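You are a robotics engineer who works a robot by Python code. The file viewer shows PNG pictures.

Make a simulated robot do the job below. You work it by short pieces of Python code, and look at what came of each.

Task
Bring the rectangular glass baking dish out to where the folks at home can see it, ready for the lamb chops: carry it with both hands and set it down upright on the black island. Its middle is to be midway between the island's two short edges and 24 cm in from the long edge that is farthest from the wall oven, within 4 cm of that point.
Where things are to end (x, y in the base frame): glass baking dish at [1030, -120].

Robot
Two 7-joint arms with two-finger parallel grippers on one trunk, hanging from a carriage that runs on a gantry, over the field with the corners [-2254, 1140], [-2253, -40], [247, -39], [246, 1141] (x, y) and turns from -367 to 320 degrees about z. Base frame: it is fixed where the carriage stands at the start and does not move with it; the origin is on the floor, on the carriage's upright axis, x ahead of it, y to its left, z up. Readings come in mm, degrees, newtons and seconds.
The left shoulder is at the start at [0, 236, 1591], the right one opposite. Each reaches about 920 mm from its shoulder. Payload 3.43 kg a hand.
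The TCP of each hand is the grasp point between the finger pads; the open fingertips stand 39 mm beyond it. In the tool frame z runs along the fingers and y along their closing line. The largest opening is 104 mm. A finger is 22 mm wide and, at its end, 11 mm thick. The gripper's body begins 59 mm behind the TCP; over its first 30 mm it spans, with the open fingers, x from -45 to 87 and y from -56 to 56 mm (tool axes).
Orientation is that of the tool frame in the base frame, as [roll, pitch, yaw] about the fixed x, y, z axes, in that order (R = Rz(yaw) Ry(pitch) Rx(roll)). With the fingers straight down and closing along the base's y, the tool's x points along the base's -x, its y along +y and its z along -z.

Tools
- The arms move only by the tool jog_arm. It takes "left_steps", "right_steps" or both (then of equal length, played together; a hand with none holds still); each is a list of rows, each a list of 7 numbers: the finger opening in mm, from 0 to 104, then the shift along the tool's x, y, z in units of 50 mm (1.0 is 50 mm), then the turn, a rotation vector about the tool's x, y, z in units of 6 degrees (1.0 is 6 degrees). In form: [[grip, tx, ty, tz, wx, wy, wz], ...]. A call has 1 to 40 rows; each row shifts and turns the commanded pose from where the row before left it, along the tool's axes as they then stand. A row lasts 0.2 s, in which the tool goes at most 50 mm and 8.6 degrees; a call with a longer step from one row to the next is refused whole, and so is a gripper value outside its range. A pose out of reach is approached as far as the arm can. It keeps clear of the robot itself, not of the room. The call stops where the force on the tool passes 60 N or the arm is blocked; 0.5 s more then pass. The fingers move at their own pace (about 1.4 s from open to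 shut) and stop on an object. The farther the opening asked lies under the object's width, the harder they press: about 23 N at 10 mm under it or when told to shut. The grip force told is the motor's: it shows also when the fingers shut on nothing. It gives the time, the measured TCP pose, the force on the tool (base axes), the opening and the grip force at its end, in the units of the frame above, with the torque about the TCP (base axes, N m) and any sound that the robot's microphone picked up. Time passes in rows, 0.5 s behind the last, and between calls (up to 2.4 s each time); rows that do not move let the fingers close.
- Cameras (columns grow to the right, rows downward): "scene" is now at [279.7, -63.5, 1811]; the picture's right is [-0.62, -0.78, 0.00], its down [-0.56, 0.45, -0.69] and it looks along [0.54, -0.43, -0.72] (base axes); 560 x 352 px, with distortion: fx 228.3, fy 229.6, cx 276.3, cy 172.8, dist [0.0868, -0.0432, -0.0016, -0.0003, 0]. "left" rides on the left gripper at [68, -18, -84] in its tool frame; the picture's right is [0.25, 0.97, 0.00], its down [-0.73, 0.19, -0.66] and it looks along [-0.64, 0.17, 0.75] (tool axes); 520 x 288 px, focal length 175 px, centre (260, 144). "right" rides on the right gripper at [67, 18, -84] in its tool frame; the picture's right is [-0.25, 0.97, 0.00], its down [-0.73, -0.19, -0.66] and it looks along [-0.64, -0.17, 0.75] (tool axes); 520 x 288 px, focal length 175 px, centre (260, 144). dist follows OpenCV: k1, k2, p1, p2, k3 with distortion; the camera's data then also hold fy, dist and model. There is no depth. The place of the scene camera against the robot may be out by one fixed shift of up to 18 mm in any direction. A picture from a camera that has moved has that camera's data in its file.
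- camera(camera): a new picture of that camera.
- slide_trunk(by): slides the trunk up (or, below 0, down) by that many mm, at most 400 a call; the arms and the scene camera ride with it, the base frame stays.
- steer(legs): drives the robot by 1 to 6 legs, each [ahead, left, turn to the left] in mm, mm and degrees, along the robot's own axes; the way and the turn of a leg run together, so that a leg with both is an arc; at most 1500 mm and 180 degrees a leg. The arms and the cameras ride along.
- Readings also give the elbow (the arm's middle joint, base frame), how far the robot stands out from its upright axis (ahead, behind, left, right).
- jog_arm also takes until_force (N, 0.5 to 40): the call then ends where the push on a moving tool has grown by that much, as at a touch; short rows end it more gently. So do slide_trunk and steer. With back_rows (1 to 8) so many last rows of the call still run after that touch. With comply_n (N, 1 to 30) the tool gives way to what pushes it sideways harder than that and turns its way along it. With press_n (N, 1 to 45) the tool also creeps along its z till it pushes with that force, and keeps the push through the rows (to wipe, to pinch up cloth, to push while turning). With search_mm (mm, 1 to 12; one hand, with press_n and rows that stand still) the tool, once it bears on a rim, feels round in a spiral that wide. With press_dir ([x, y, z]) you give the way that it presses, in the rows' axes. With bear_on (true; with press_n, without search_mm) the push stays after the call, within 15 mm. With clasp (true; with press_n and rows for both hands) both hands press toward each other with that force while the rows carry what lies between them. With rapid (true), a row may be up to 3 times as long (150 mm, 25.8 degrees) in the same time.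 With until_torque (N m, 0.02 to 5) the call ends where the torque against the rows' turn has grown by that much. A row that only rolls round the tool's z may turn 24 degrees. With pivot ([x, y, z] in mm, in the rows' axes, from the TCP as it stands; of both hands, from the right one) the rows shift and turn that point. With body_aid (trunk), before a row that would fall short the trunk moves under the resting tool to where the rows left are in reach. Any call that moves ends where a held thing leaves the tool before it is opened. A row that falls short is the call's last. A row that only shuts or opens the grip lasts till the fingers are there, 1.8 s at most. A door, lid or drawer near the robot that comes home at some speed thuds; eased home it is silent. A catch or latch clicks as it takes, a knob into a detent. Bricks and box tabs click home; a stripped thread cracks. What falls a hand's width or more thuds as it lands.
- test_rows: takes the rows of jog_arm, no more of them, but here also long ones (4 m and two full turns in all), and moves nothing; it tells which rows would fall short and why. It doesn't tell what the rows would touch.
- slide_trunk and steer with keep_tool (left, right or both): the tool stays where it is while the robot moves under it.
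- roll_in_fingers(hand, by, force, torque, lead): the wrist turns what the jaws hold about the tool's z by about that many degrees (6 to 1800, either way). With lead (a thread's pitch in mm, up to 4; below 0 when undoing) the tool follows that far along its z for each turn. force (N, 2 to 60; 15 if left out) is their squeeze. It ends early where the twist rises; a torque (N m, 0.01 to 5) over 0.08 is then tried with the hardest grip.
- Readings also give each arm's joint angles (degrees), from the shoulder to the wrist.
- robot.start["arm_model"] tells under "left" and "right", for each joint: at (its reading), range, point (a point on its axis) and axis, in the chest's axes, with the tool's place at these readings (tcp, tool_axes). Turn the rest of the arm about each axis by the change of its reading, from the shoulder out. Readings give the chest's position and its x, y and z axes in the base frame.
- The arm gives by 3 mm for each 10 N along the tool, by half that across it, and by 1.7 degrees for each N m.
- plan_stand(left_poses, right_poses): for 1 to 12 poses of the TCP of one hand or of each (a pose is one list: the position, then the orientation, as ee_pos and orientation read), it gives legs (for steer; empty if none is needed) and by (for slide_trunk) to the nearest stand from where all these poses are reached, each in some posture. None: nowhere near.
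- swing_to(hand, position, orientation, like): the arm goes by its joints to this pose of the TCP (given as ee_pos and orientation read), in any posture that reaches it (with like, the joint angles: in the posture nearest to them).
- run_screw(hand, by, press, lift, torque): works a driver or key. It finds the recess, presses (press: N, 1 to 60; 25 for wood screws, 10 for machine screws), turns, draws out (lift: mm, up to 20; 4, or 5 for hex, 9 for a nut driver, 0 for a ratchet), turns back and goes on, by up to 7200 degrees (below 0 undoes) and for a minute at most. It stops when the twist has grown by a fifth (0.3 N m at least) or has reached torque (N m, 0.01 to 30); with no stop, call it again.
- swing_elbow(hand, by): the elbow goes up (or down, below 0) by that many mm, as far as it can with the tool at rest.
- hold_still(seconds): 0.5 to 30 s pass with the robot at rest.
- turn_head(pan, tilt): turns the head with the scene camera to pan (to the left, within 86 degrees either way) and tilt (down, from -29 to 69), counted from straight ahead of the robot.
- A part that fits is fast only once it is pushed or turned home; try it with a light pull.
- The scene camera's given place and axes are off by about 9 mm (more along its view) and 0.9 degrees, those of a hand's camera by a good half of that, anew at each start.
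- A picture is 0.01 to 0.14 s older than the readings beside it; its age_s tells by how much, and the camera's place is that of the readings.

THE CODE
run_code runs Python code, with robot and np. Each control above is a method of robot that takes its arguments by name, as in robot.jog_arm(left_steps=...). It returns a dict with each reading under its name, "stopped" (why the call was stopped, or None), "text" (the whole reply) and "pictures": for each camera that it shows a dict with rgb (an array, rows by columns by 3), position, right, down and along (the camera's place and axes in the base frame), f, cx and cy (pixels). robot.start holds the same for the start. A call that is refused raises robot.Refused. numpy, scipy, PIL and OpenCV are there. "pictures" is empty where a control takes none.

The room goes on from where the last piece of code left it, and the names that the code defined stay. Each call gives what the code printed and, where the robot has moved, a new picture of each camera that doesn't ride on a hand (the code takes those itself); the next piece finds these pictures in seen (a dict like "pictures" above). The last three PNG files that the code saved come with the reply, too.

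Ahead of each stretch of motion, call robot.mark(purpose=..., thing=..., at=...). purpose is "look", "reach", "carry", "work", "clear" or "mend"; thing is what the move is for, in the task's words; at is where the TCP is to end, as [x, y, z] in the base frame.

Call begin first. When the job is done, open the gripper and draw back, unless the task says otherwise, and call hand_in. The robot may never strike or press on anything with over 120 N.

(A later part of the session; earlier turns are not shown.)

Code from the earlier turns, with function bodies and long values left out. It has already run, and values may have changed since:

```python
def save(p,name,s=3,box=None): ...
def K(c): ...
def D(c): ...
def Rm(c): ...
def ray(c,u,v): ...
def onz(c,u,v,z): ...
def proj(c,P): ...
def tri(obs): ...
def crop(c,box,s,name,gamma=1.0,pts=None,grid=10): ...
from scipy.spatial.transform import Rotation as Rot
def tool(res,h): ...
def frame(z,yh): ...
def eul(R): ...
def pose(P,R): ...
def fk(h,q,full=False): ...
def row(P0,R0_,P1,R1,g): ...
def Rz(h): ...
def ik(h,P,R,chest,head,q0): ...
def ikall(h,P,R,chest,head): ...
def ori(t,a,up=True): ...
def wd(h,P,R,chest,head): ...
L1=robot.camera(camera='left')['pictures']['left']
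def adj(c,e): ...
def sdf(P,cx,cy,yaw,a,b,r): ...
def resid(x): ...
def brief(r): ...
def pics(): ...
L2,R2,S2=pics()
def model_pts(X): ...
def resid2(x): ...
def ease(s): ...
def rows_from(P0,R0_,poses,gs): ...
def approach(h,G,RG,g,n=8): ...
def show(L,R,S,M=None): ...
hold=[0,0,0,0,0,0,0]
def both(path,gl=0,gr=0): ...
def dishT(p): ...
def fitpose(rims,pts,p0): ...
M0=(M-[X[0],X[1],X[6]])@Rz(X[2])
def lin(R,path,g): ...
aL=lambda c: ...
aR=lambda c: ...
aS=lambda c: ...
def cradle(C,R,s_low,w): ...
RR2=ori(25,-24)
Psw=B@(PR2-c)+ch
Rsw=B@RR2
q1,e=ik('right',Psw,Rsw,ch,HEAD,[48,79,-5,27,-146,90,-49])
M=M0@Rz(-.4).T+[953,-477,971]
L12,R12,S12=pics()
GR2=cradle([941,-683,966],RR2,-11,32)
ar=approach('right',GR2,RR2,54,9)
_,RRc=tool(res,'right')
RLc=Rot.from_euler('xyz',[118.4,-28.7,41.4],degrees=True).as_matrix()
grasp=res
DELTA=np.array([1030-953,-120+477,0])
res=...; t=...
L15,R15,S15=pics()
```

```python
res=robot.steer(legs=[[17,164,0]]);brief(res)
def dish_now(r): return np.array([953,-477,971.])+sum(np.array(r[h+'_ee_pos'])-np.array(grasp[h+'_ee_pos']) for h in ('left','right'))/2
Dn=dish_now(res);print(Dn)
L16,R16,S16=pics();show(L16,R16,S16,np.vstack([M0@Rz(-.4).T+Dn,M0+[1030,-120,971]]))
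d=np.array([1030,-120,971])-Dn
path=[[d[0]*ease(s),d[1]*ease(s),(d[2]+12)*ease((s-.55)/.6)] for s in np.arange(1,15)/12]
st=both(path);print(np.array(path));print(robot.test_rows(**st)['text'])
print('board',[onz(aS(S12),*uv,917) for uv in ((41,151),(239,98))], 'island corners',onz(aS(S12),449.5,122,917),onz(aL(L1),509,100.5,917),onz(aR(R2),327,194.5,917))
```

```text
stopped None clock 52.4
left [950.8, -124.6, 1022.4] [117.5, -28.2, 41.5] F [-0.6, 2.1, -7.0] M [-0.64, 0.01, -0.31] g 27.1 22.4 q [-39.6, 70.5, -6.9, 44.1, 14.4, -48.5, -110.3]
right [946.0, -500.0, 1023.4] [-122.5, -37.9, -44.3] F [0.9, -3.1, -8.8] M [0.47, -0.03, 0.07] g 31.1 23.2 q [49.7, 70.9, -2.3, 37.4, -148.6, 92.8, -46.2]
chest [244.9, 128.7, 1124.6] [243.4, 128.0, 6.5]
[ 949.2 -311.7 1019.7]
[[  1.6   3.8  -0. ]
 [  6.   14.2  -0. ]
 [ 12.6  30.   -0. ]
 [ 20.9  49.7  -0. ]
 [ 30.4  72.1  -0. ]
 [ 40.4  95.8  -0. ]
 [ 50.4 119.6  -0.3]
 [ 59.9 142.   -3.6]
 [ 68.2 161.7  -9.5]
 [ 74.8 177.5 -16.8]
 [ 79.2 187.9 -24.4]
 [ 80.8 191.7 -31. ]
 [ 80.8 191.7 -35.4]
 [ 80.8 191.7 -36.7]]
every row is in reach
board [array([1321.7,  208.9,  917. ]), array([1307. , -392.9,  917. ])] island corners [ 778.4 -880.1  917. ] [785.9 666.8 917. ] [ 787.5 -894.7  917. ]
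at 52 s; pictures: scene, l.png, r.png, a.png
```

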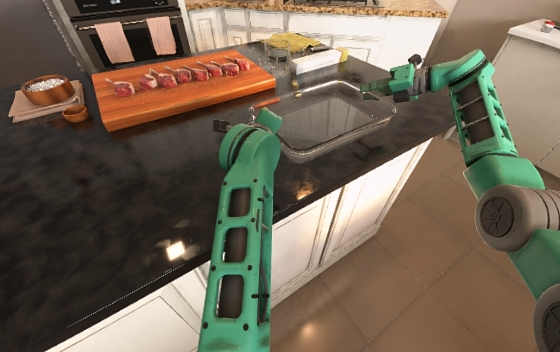

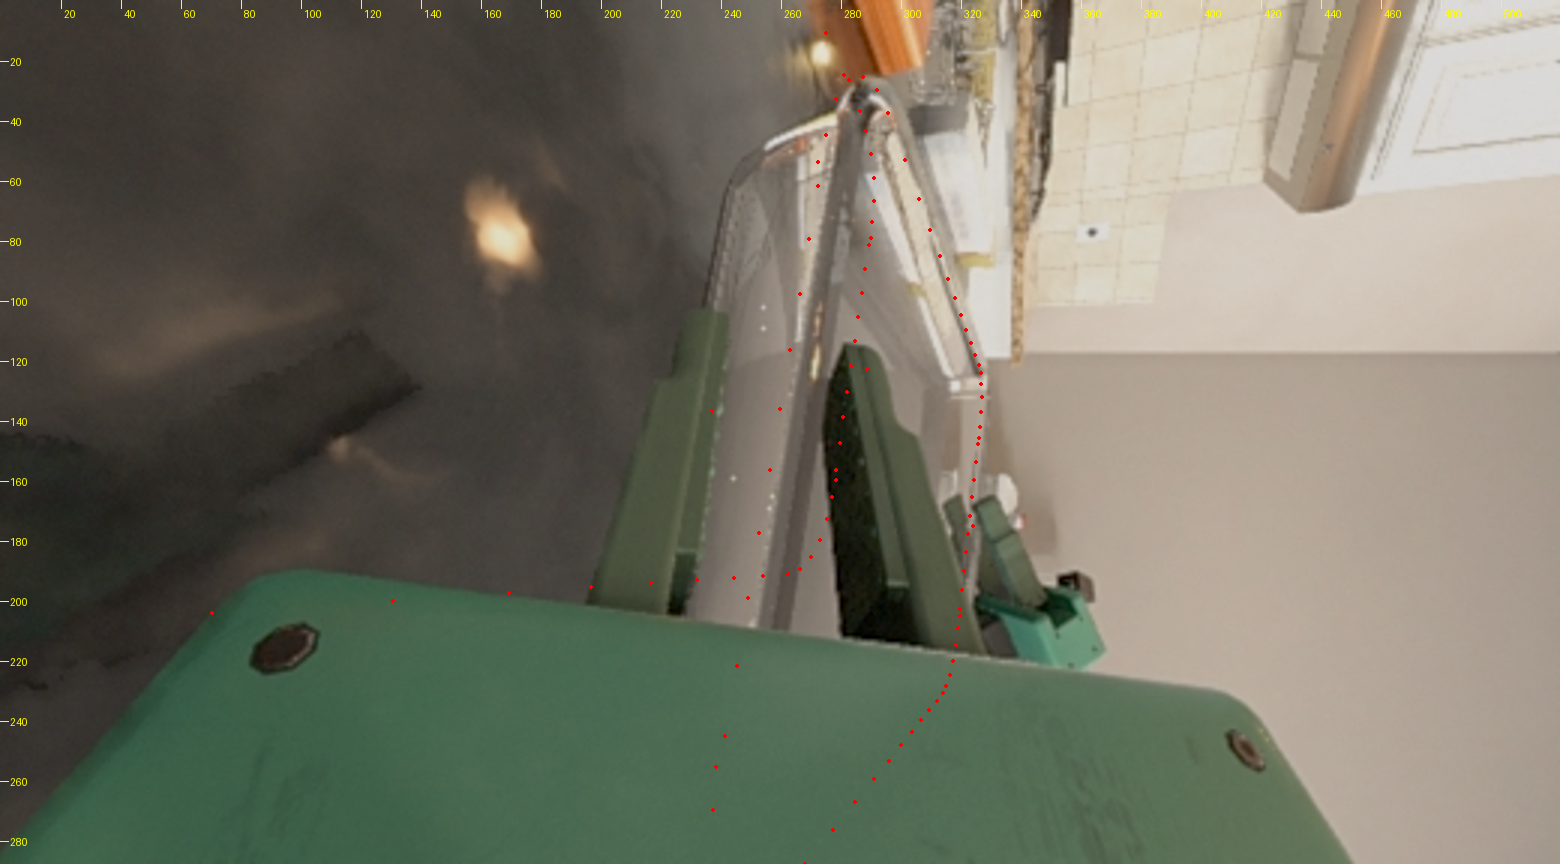

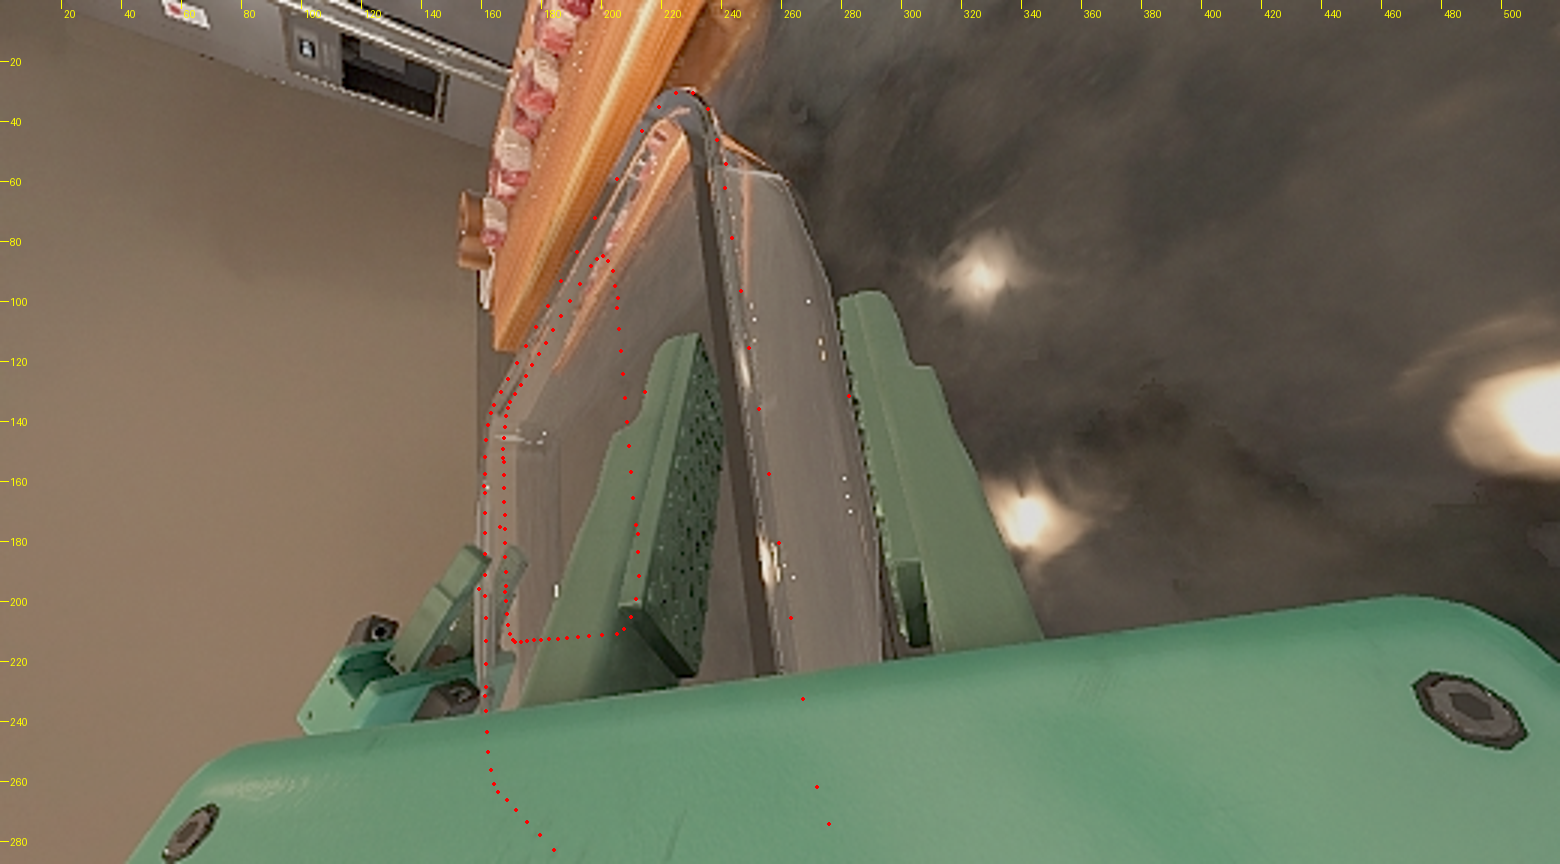

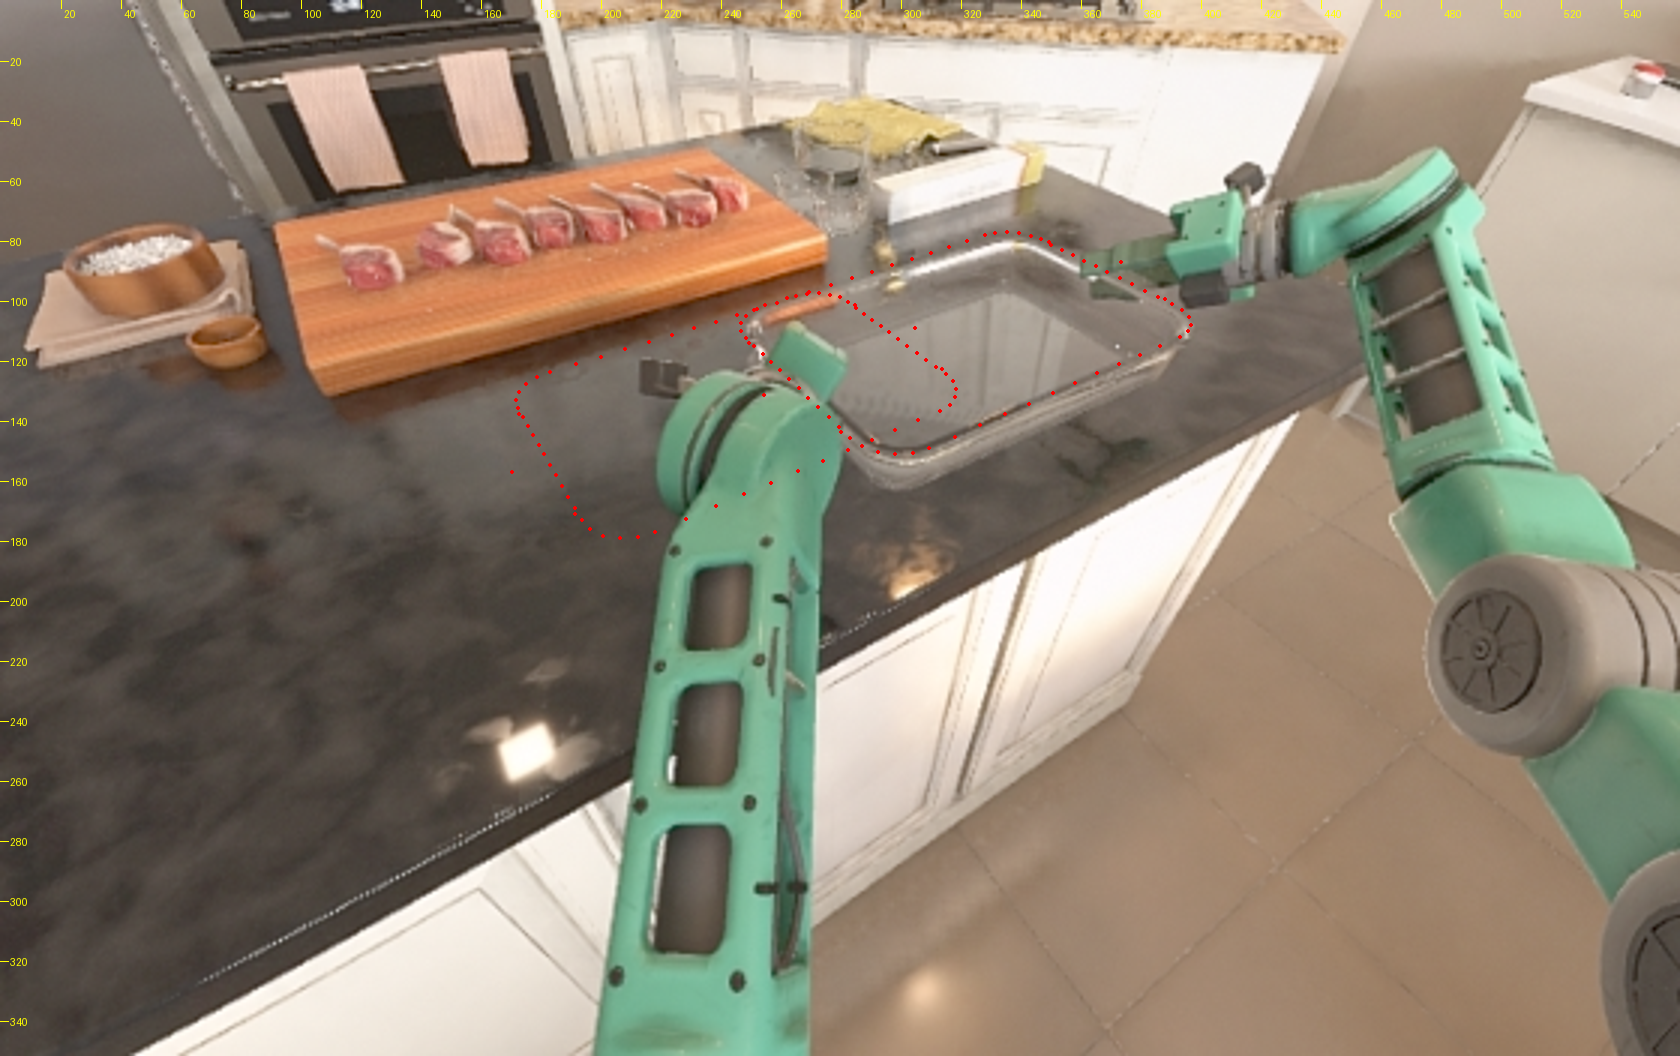

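```python
res=robot.jog_arm(**st);brief(res);Dn=dish_now(res);print(Dn)
if res['stopped'] is None:
    h=Dn[2]-971+2.5
    res=robot.jog_arm(**both([[0,0,-h*s] for s in (.25,.48,.66,.8,.9,1)]),until_force=8);brief(res);Dn=dish_now(res);print(Dn)
L17,R17,S17=pics();show(L17,R17,S17,M0+[1030,-120,971])
```

```text
stopped None clock 55.6
left [1032.5, 68.0, 982.8] [117.0, -27.9, 41.6] F [-0.1, 3.1, -6.2] M [-0.74, 0.04, -0.23] g 27.1 22.8 q [-21.8, 65.4, -5.9, 45.8, 39.8, -50.3, -135.6]
right [1027.4, -309.2, 987.0] [-122.8, -38.3, -44.3] F [0.7, -2.6, -9.1] M [0.19, 0.0, -0.07] g 31.1 23.0 q [32.1, 51.9, 5.3, 55.6, -154.6, 80.4, -25.7]
chest [244.8, 129.0, 1124.6] [243.4, 128.2, 6.5]
[1030.8 -120.   981.7]
stopped None clock 57.1
left [1032.8, 66.9, 973.1] [117.0, -28.1, 41.4] F [-1.9, 3.3, -2.9] M [-0.54, 0.0, -0.36] g 27.1 23.2 q [-21.9, 64.8, -6.2, 45.7, 39.7, -49.2, -136.6]
right [1027.4, -309.4, 975.8] [-122.3, -38.2, -44.6] F [1.2, -2.9, -7.4] M [0.35, 0.02, -0.04] g 31.1 23.6 q [32.2, 51.1, 5.0, 55.5, -153.6, 79.4, -26.2]
chest [245.0, 129.0, 1124.7] [243.4, 128.2, 6.5]
[1030.9 -120.6  971.2]
at 57 s; pictures: scene, l.png, r.png, a.png
```

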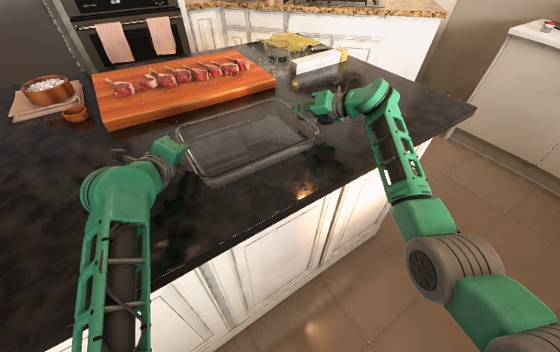

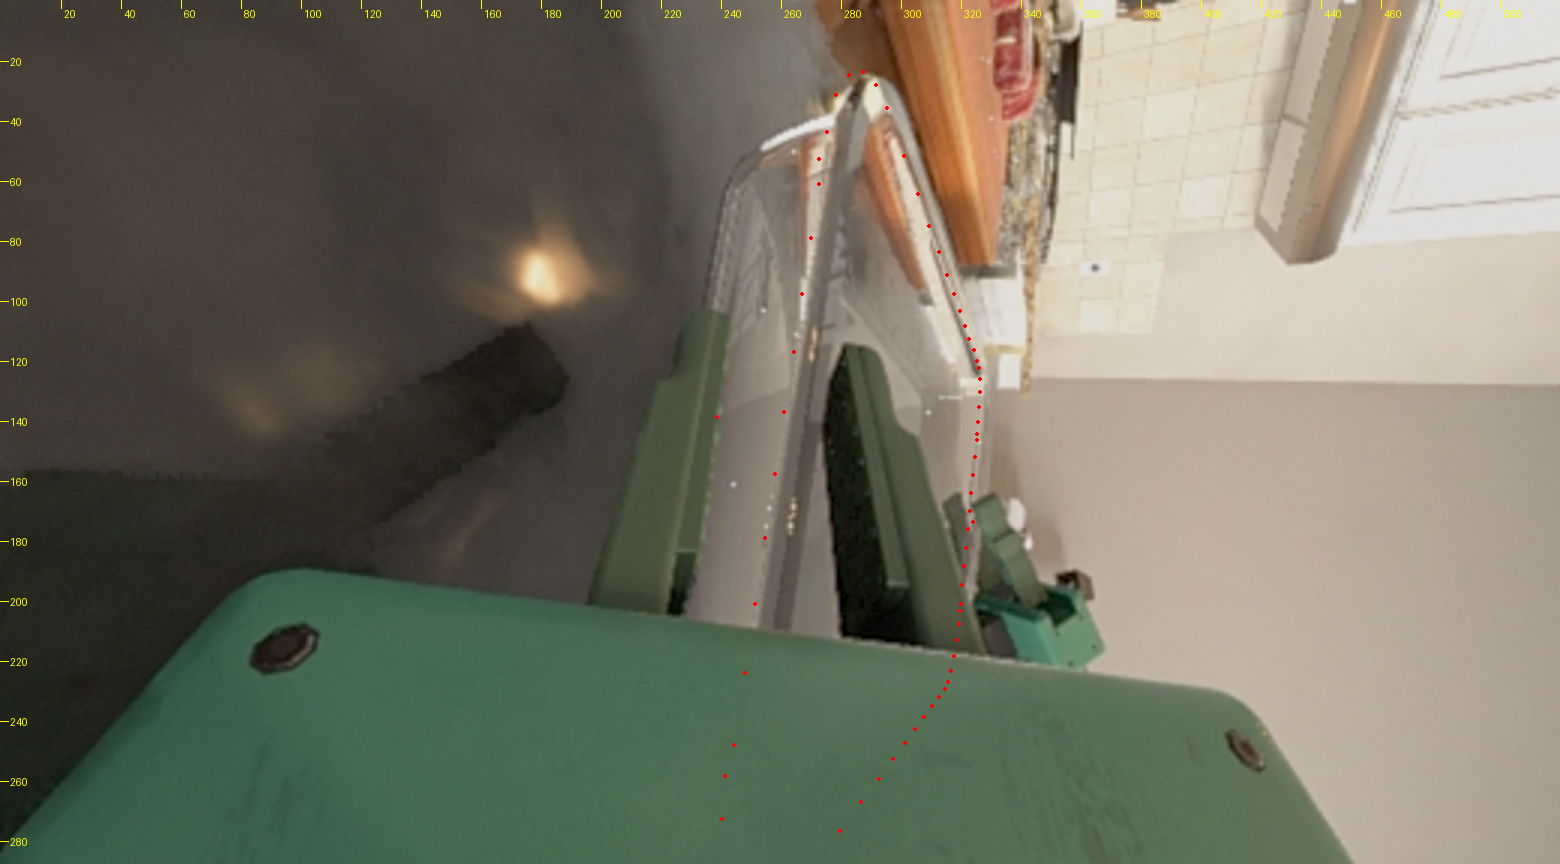

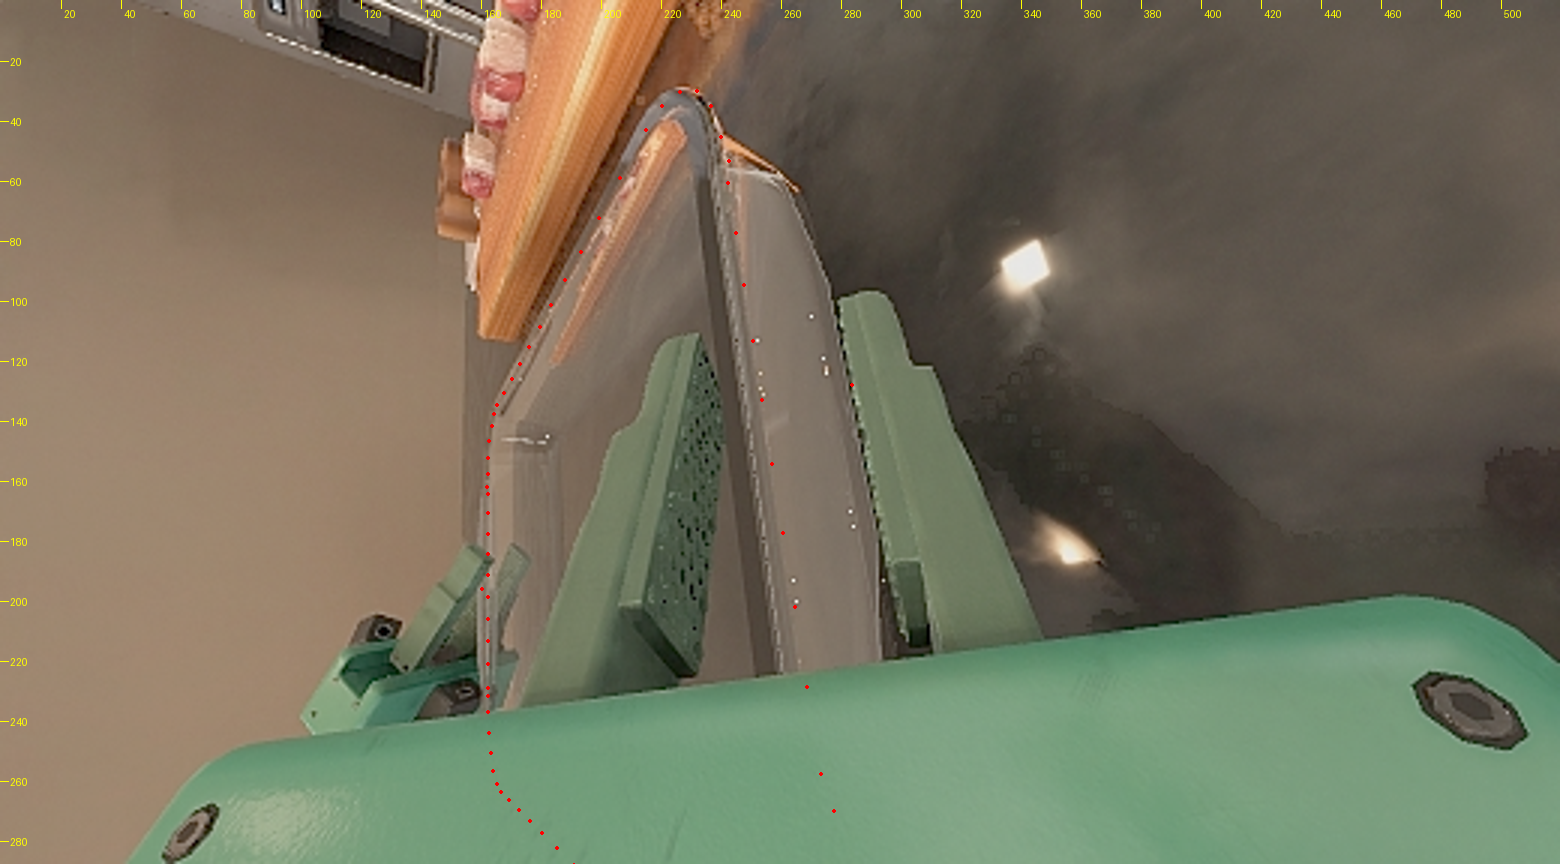

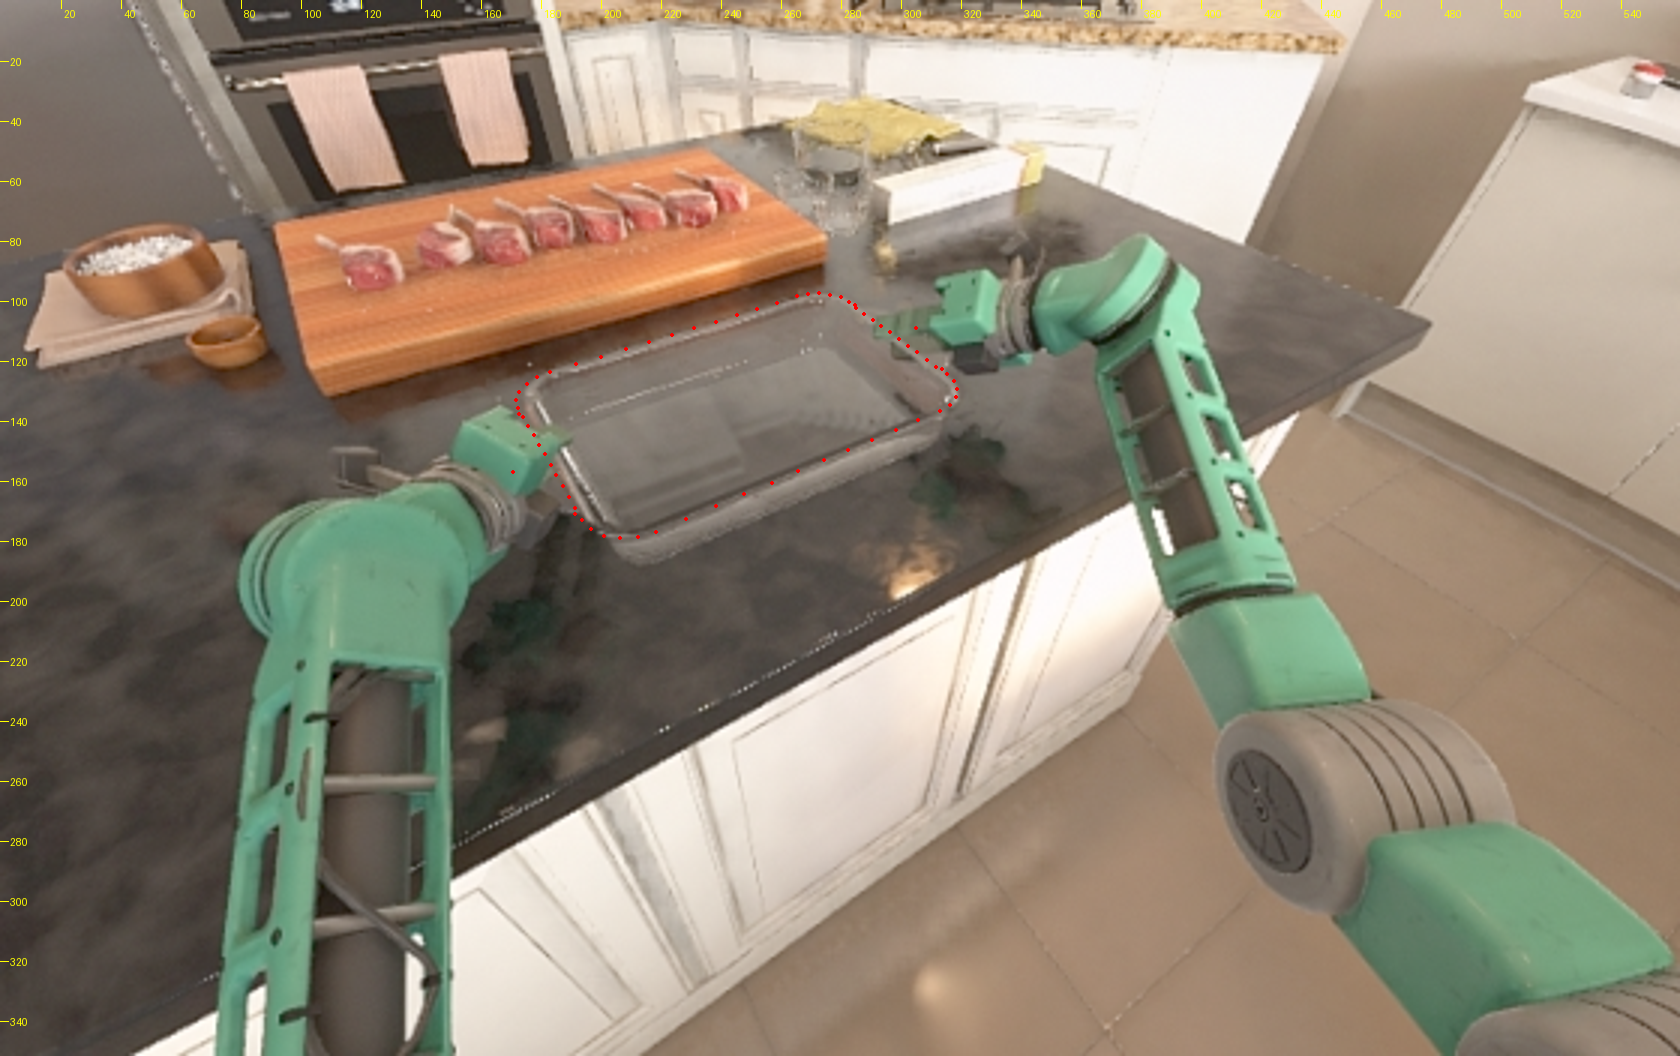

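```python
res=robot.jog_arm(left_steps=lin(RLc,[[0,.2,-.8],[0,.4,-1.3]],0),right_steps=lin(RRc,[[0,-.2,-2.4],[0,-.4,-3.8]],0));brief(res)
if res['left_force'][2]+res['right_force'][2]>-6:
    ds=np.diff(ease(np.arange(0,10)/9))
    back=lambda g:[[g,0,0,0,0,0,0]]+[[g,float(80*k/50),0,float(-130*k/50),0,0,0] for k in ds]
    t=robot.test_rows(left_steps=back(50),right_steps=back(54))['text'];print(t)
    if t.startswith('every'):
        robot.mark(purpose='clear',thing='glass baking dish',at=[float(v) for v in np.array(res['left_ee_pos'])+RLc@[80,0,-130]])
        res=robot.jog_arm(left_steps=back(50),right_steps=back(54));brief(res)
L18,R18,S18=pics();show(L18,R18,S18,M0+[1030,-120,971])
```

```text
stopped None clock 57.7
left [1032.9, 66.8, 973.2] [117.1, -28.4, 41.4] F [-3.8, 4.2, -0.1] M [-0.5, -0.05, -0.26] g 27.1 22.9 q [-21.9, 64.7, -6.1, 45.7, 39.5, -49.2, -136.6]
right [1027.1, -308.7, 976.0] [-122.1, -38.2, -44.7] F [0.3, -2.3, -2.9] M [0.5, -0.02, -0.12] g 31.1 22.8 q [32.2, 51.0, 4.9, 55.5, -153.4, 79.3, -26.2]
chest [245.1, 129.0, 1124.7] [243.3, 128.2, 6.5]
every row is in reach
stopped None clock 61.5
left [991.3, 180.9, 1059.7] [117.4, -28.3, 41.8] F [0.3, 0.6, 0.5] M [0.01, 0.03, 0.0] g 49.9 0.1 q [-12.9, 50.8, 5.7, 68.1, 49.4, -75.6, -125.2]
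right [967.0, -401.5, 1075.7] [-122.2, -38.2, -44.6] F [0.1, 0.4, -0.2] M [-0.01, 0.04, 0.0] g 53.8 0.0 q [42.1, 56.3, 9.7, 55.1, -156.1, 96.1, -30.8]
chest [246.5, 128.3, 1124.3] [243.4, 128.2, 6.5]
at 62 s; pictures: scene, l.png, r.png, a.png
```

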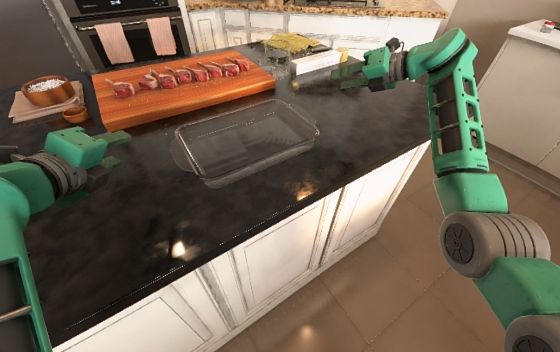

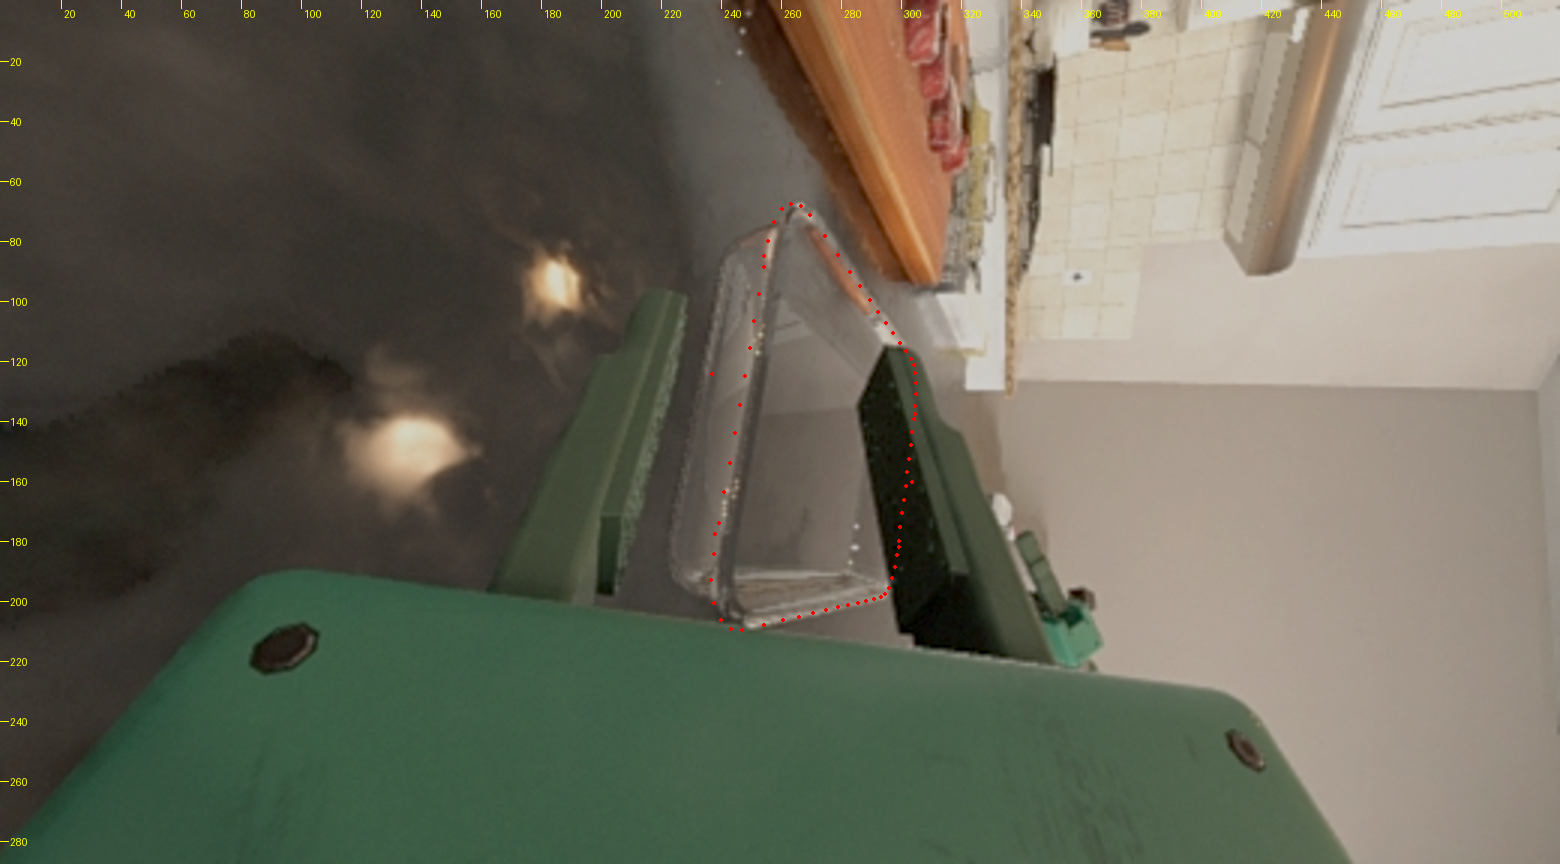

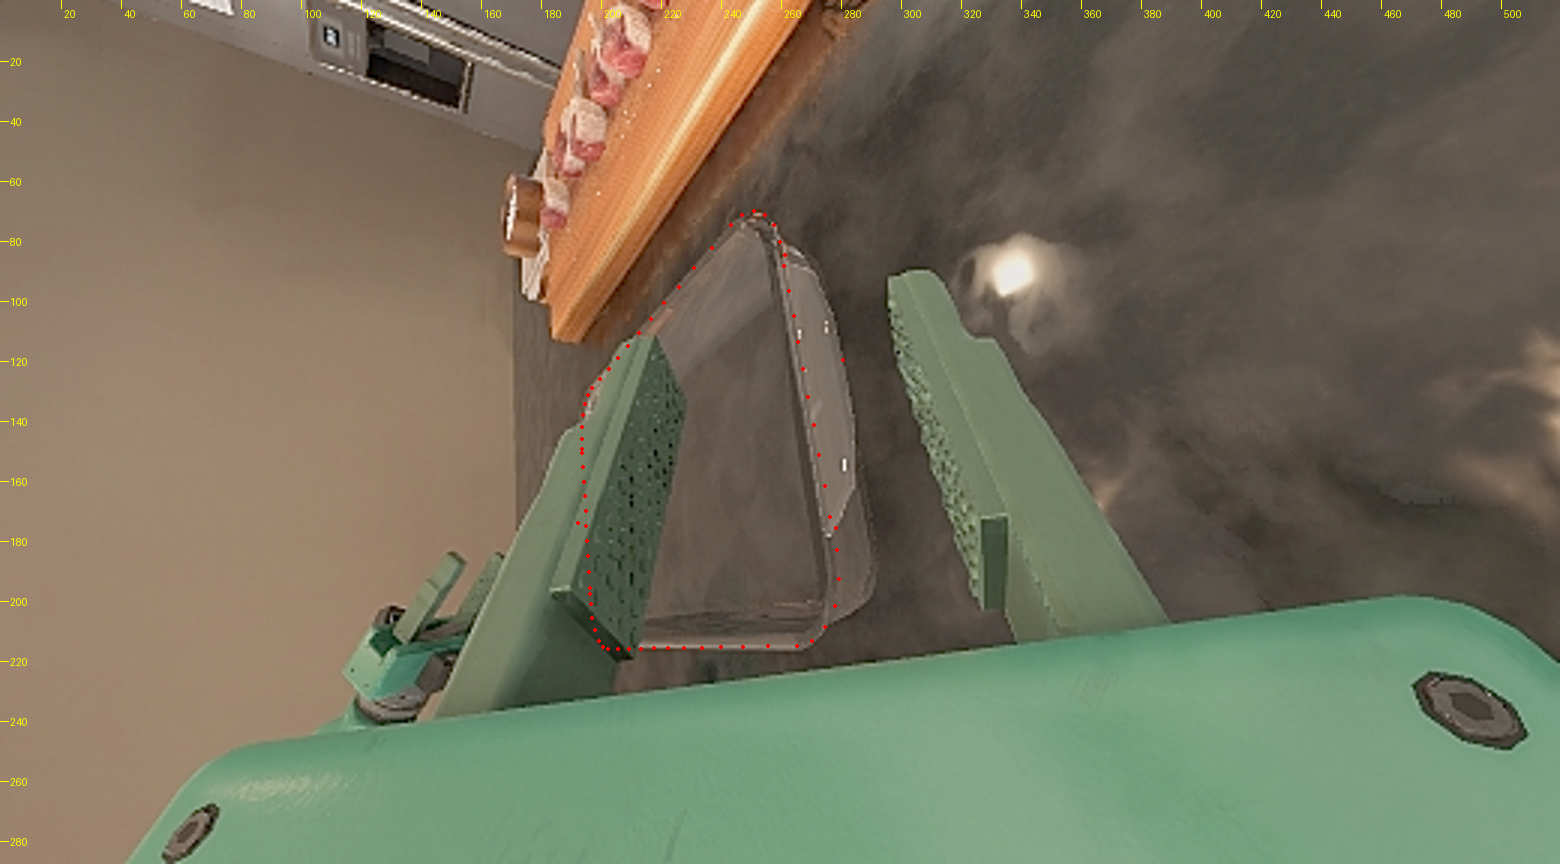

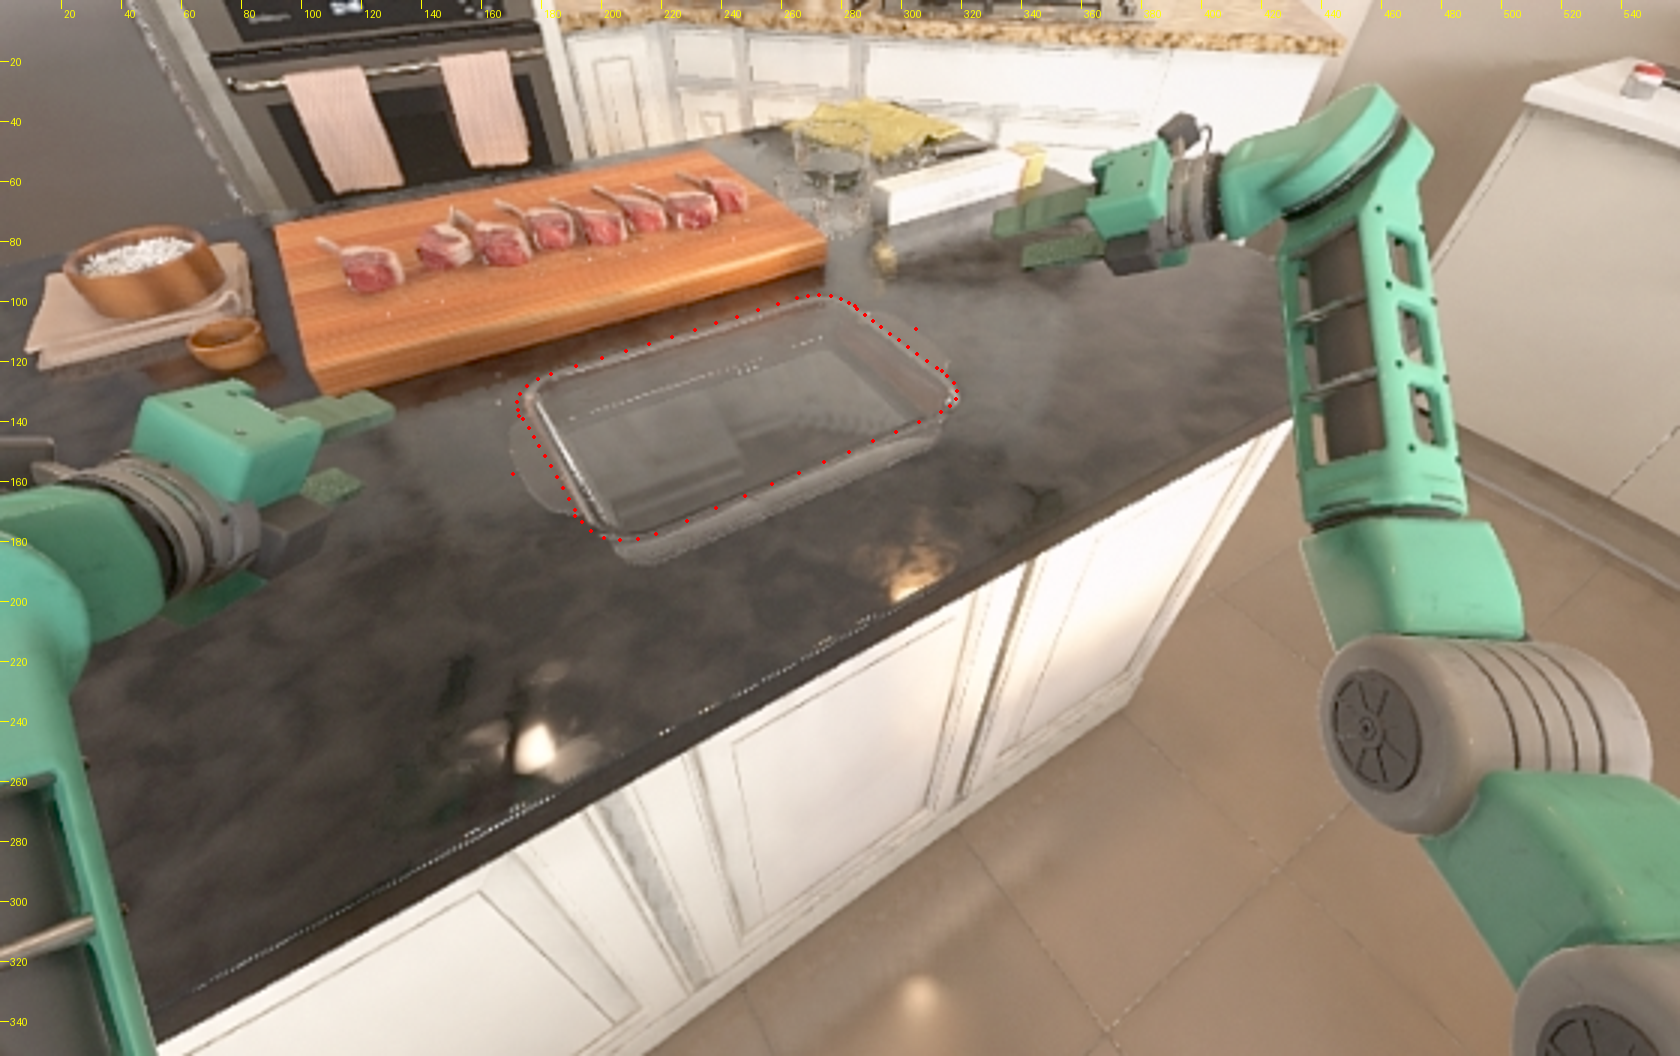

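Request:
hand_in()

```text
Handed in.
```

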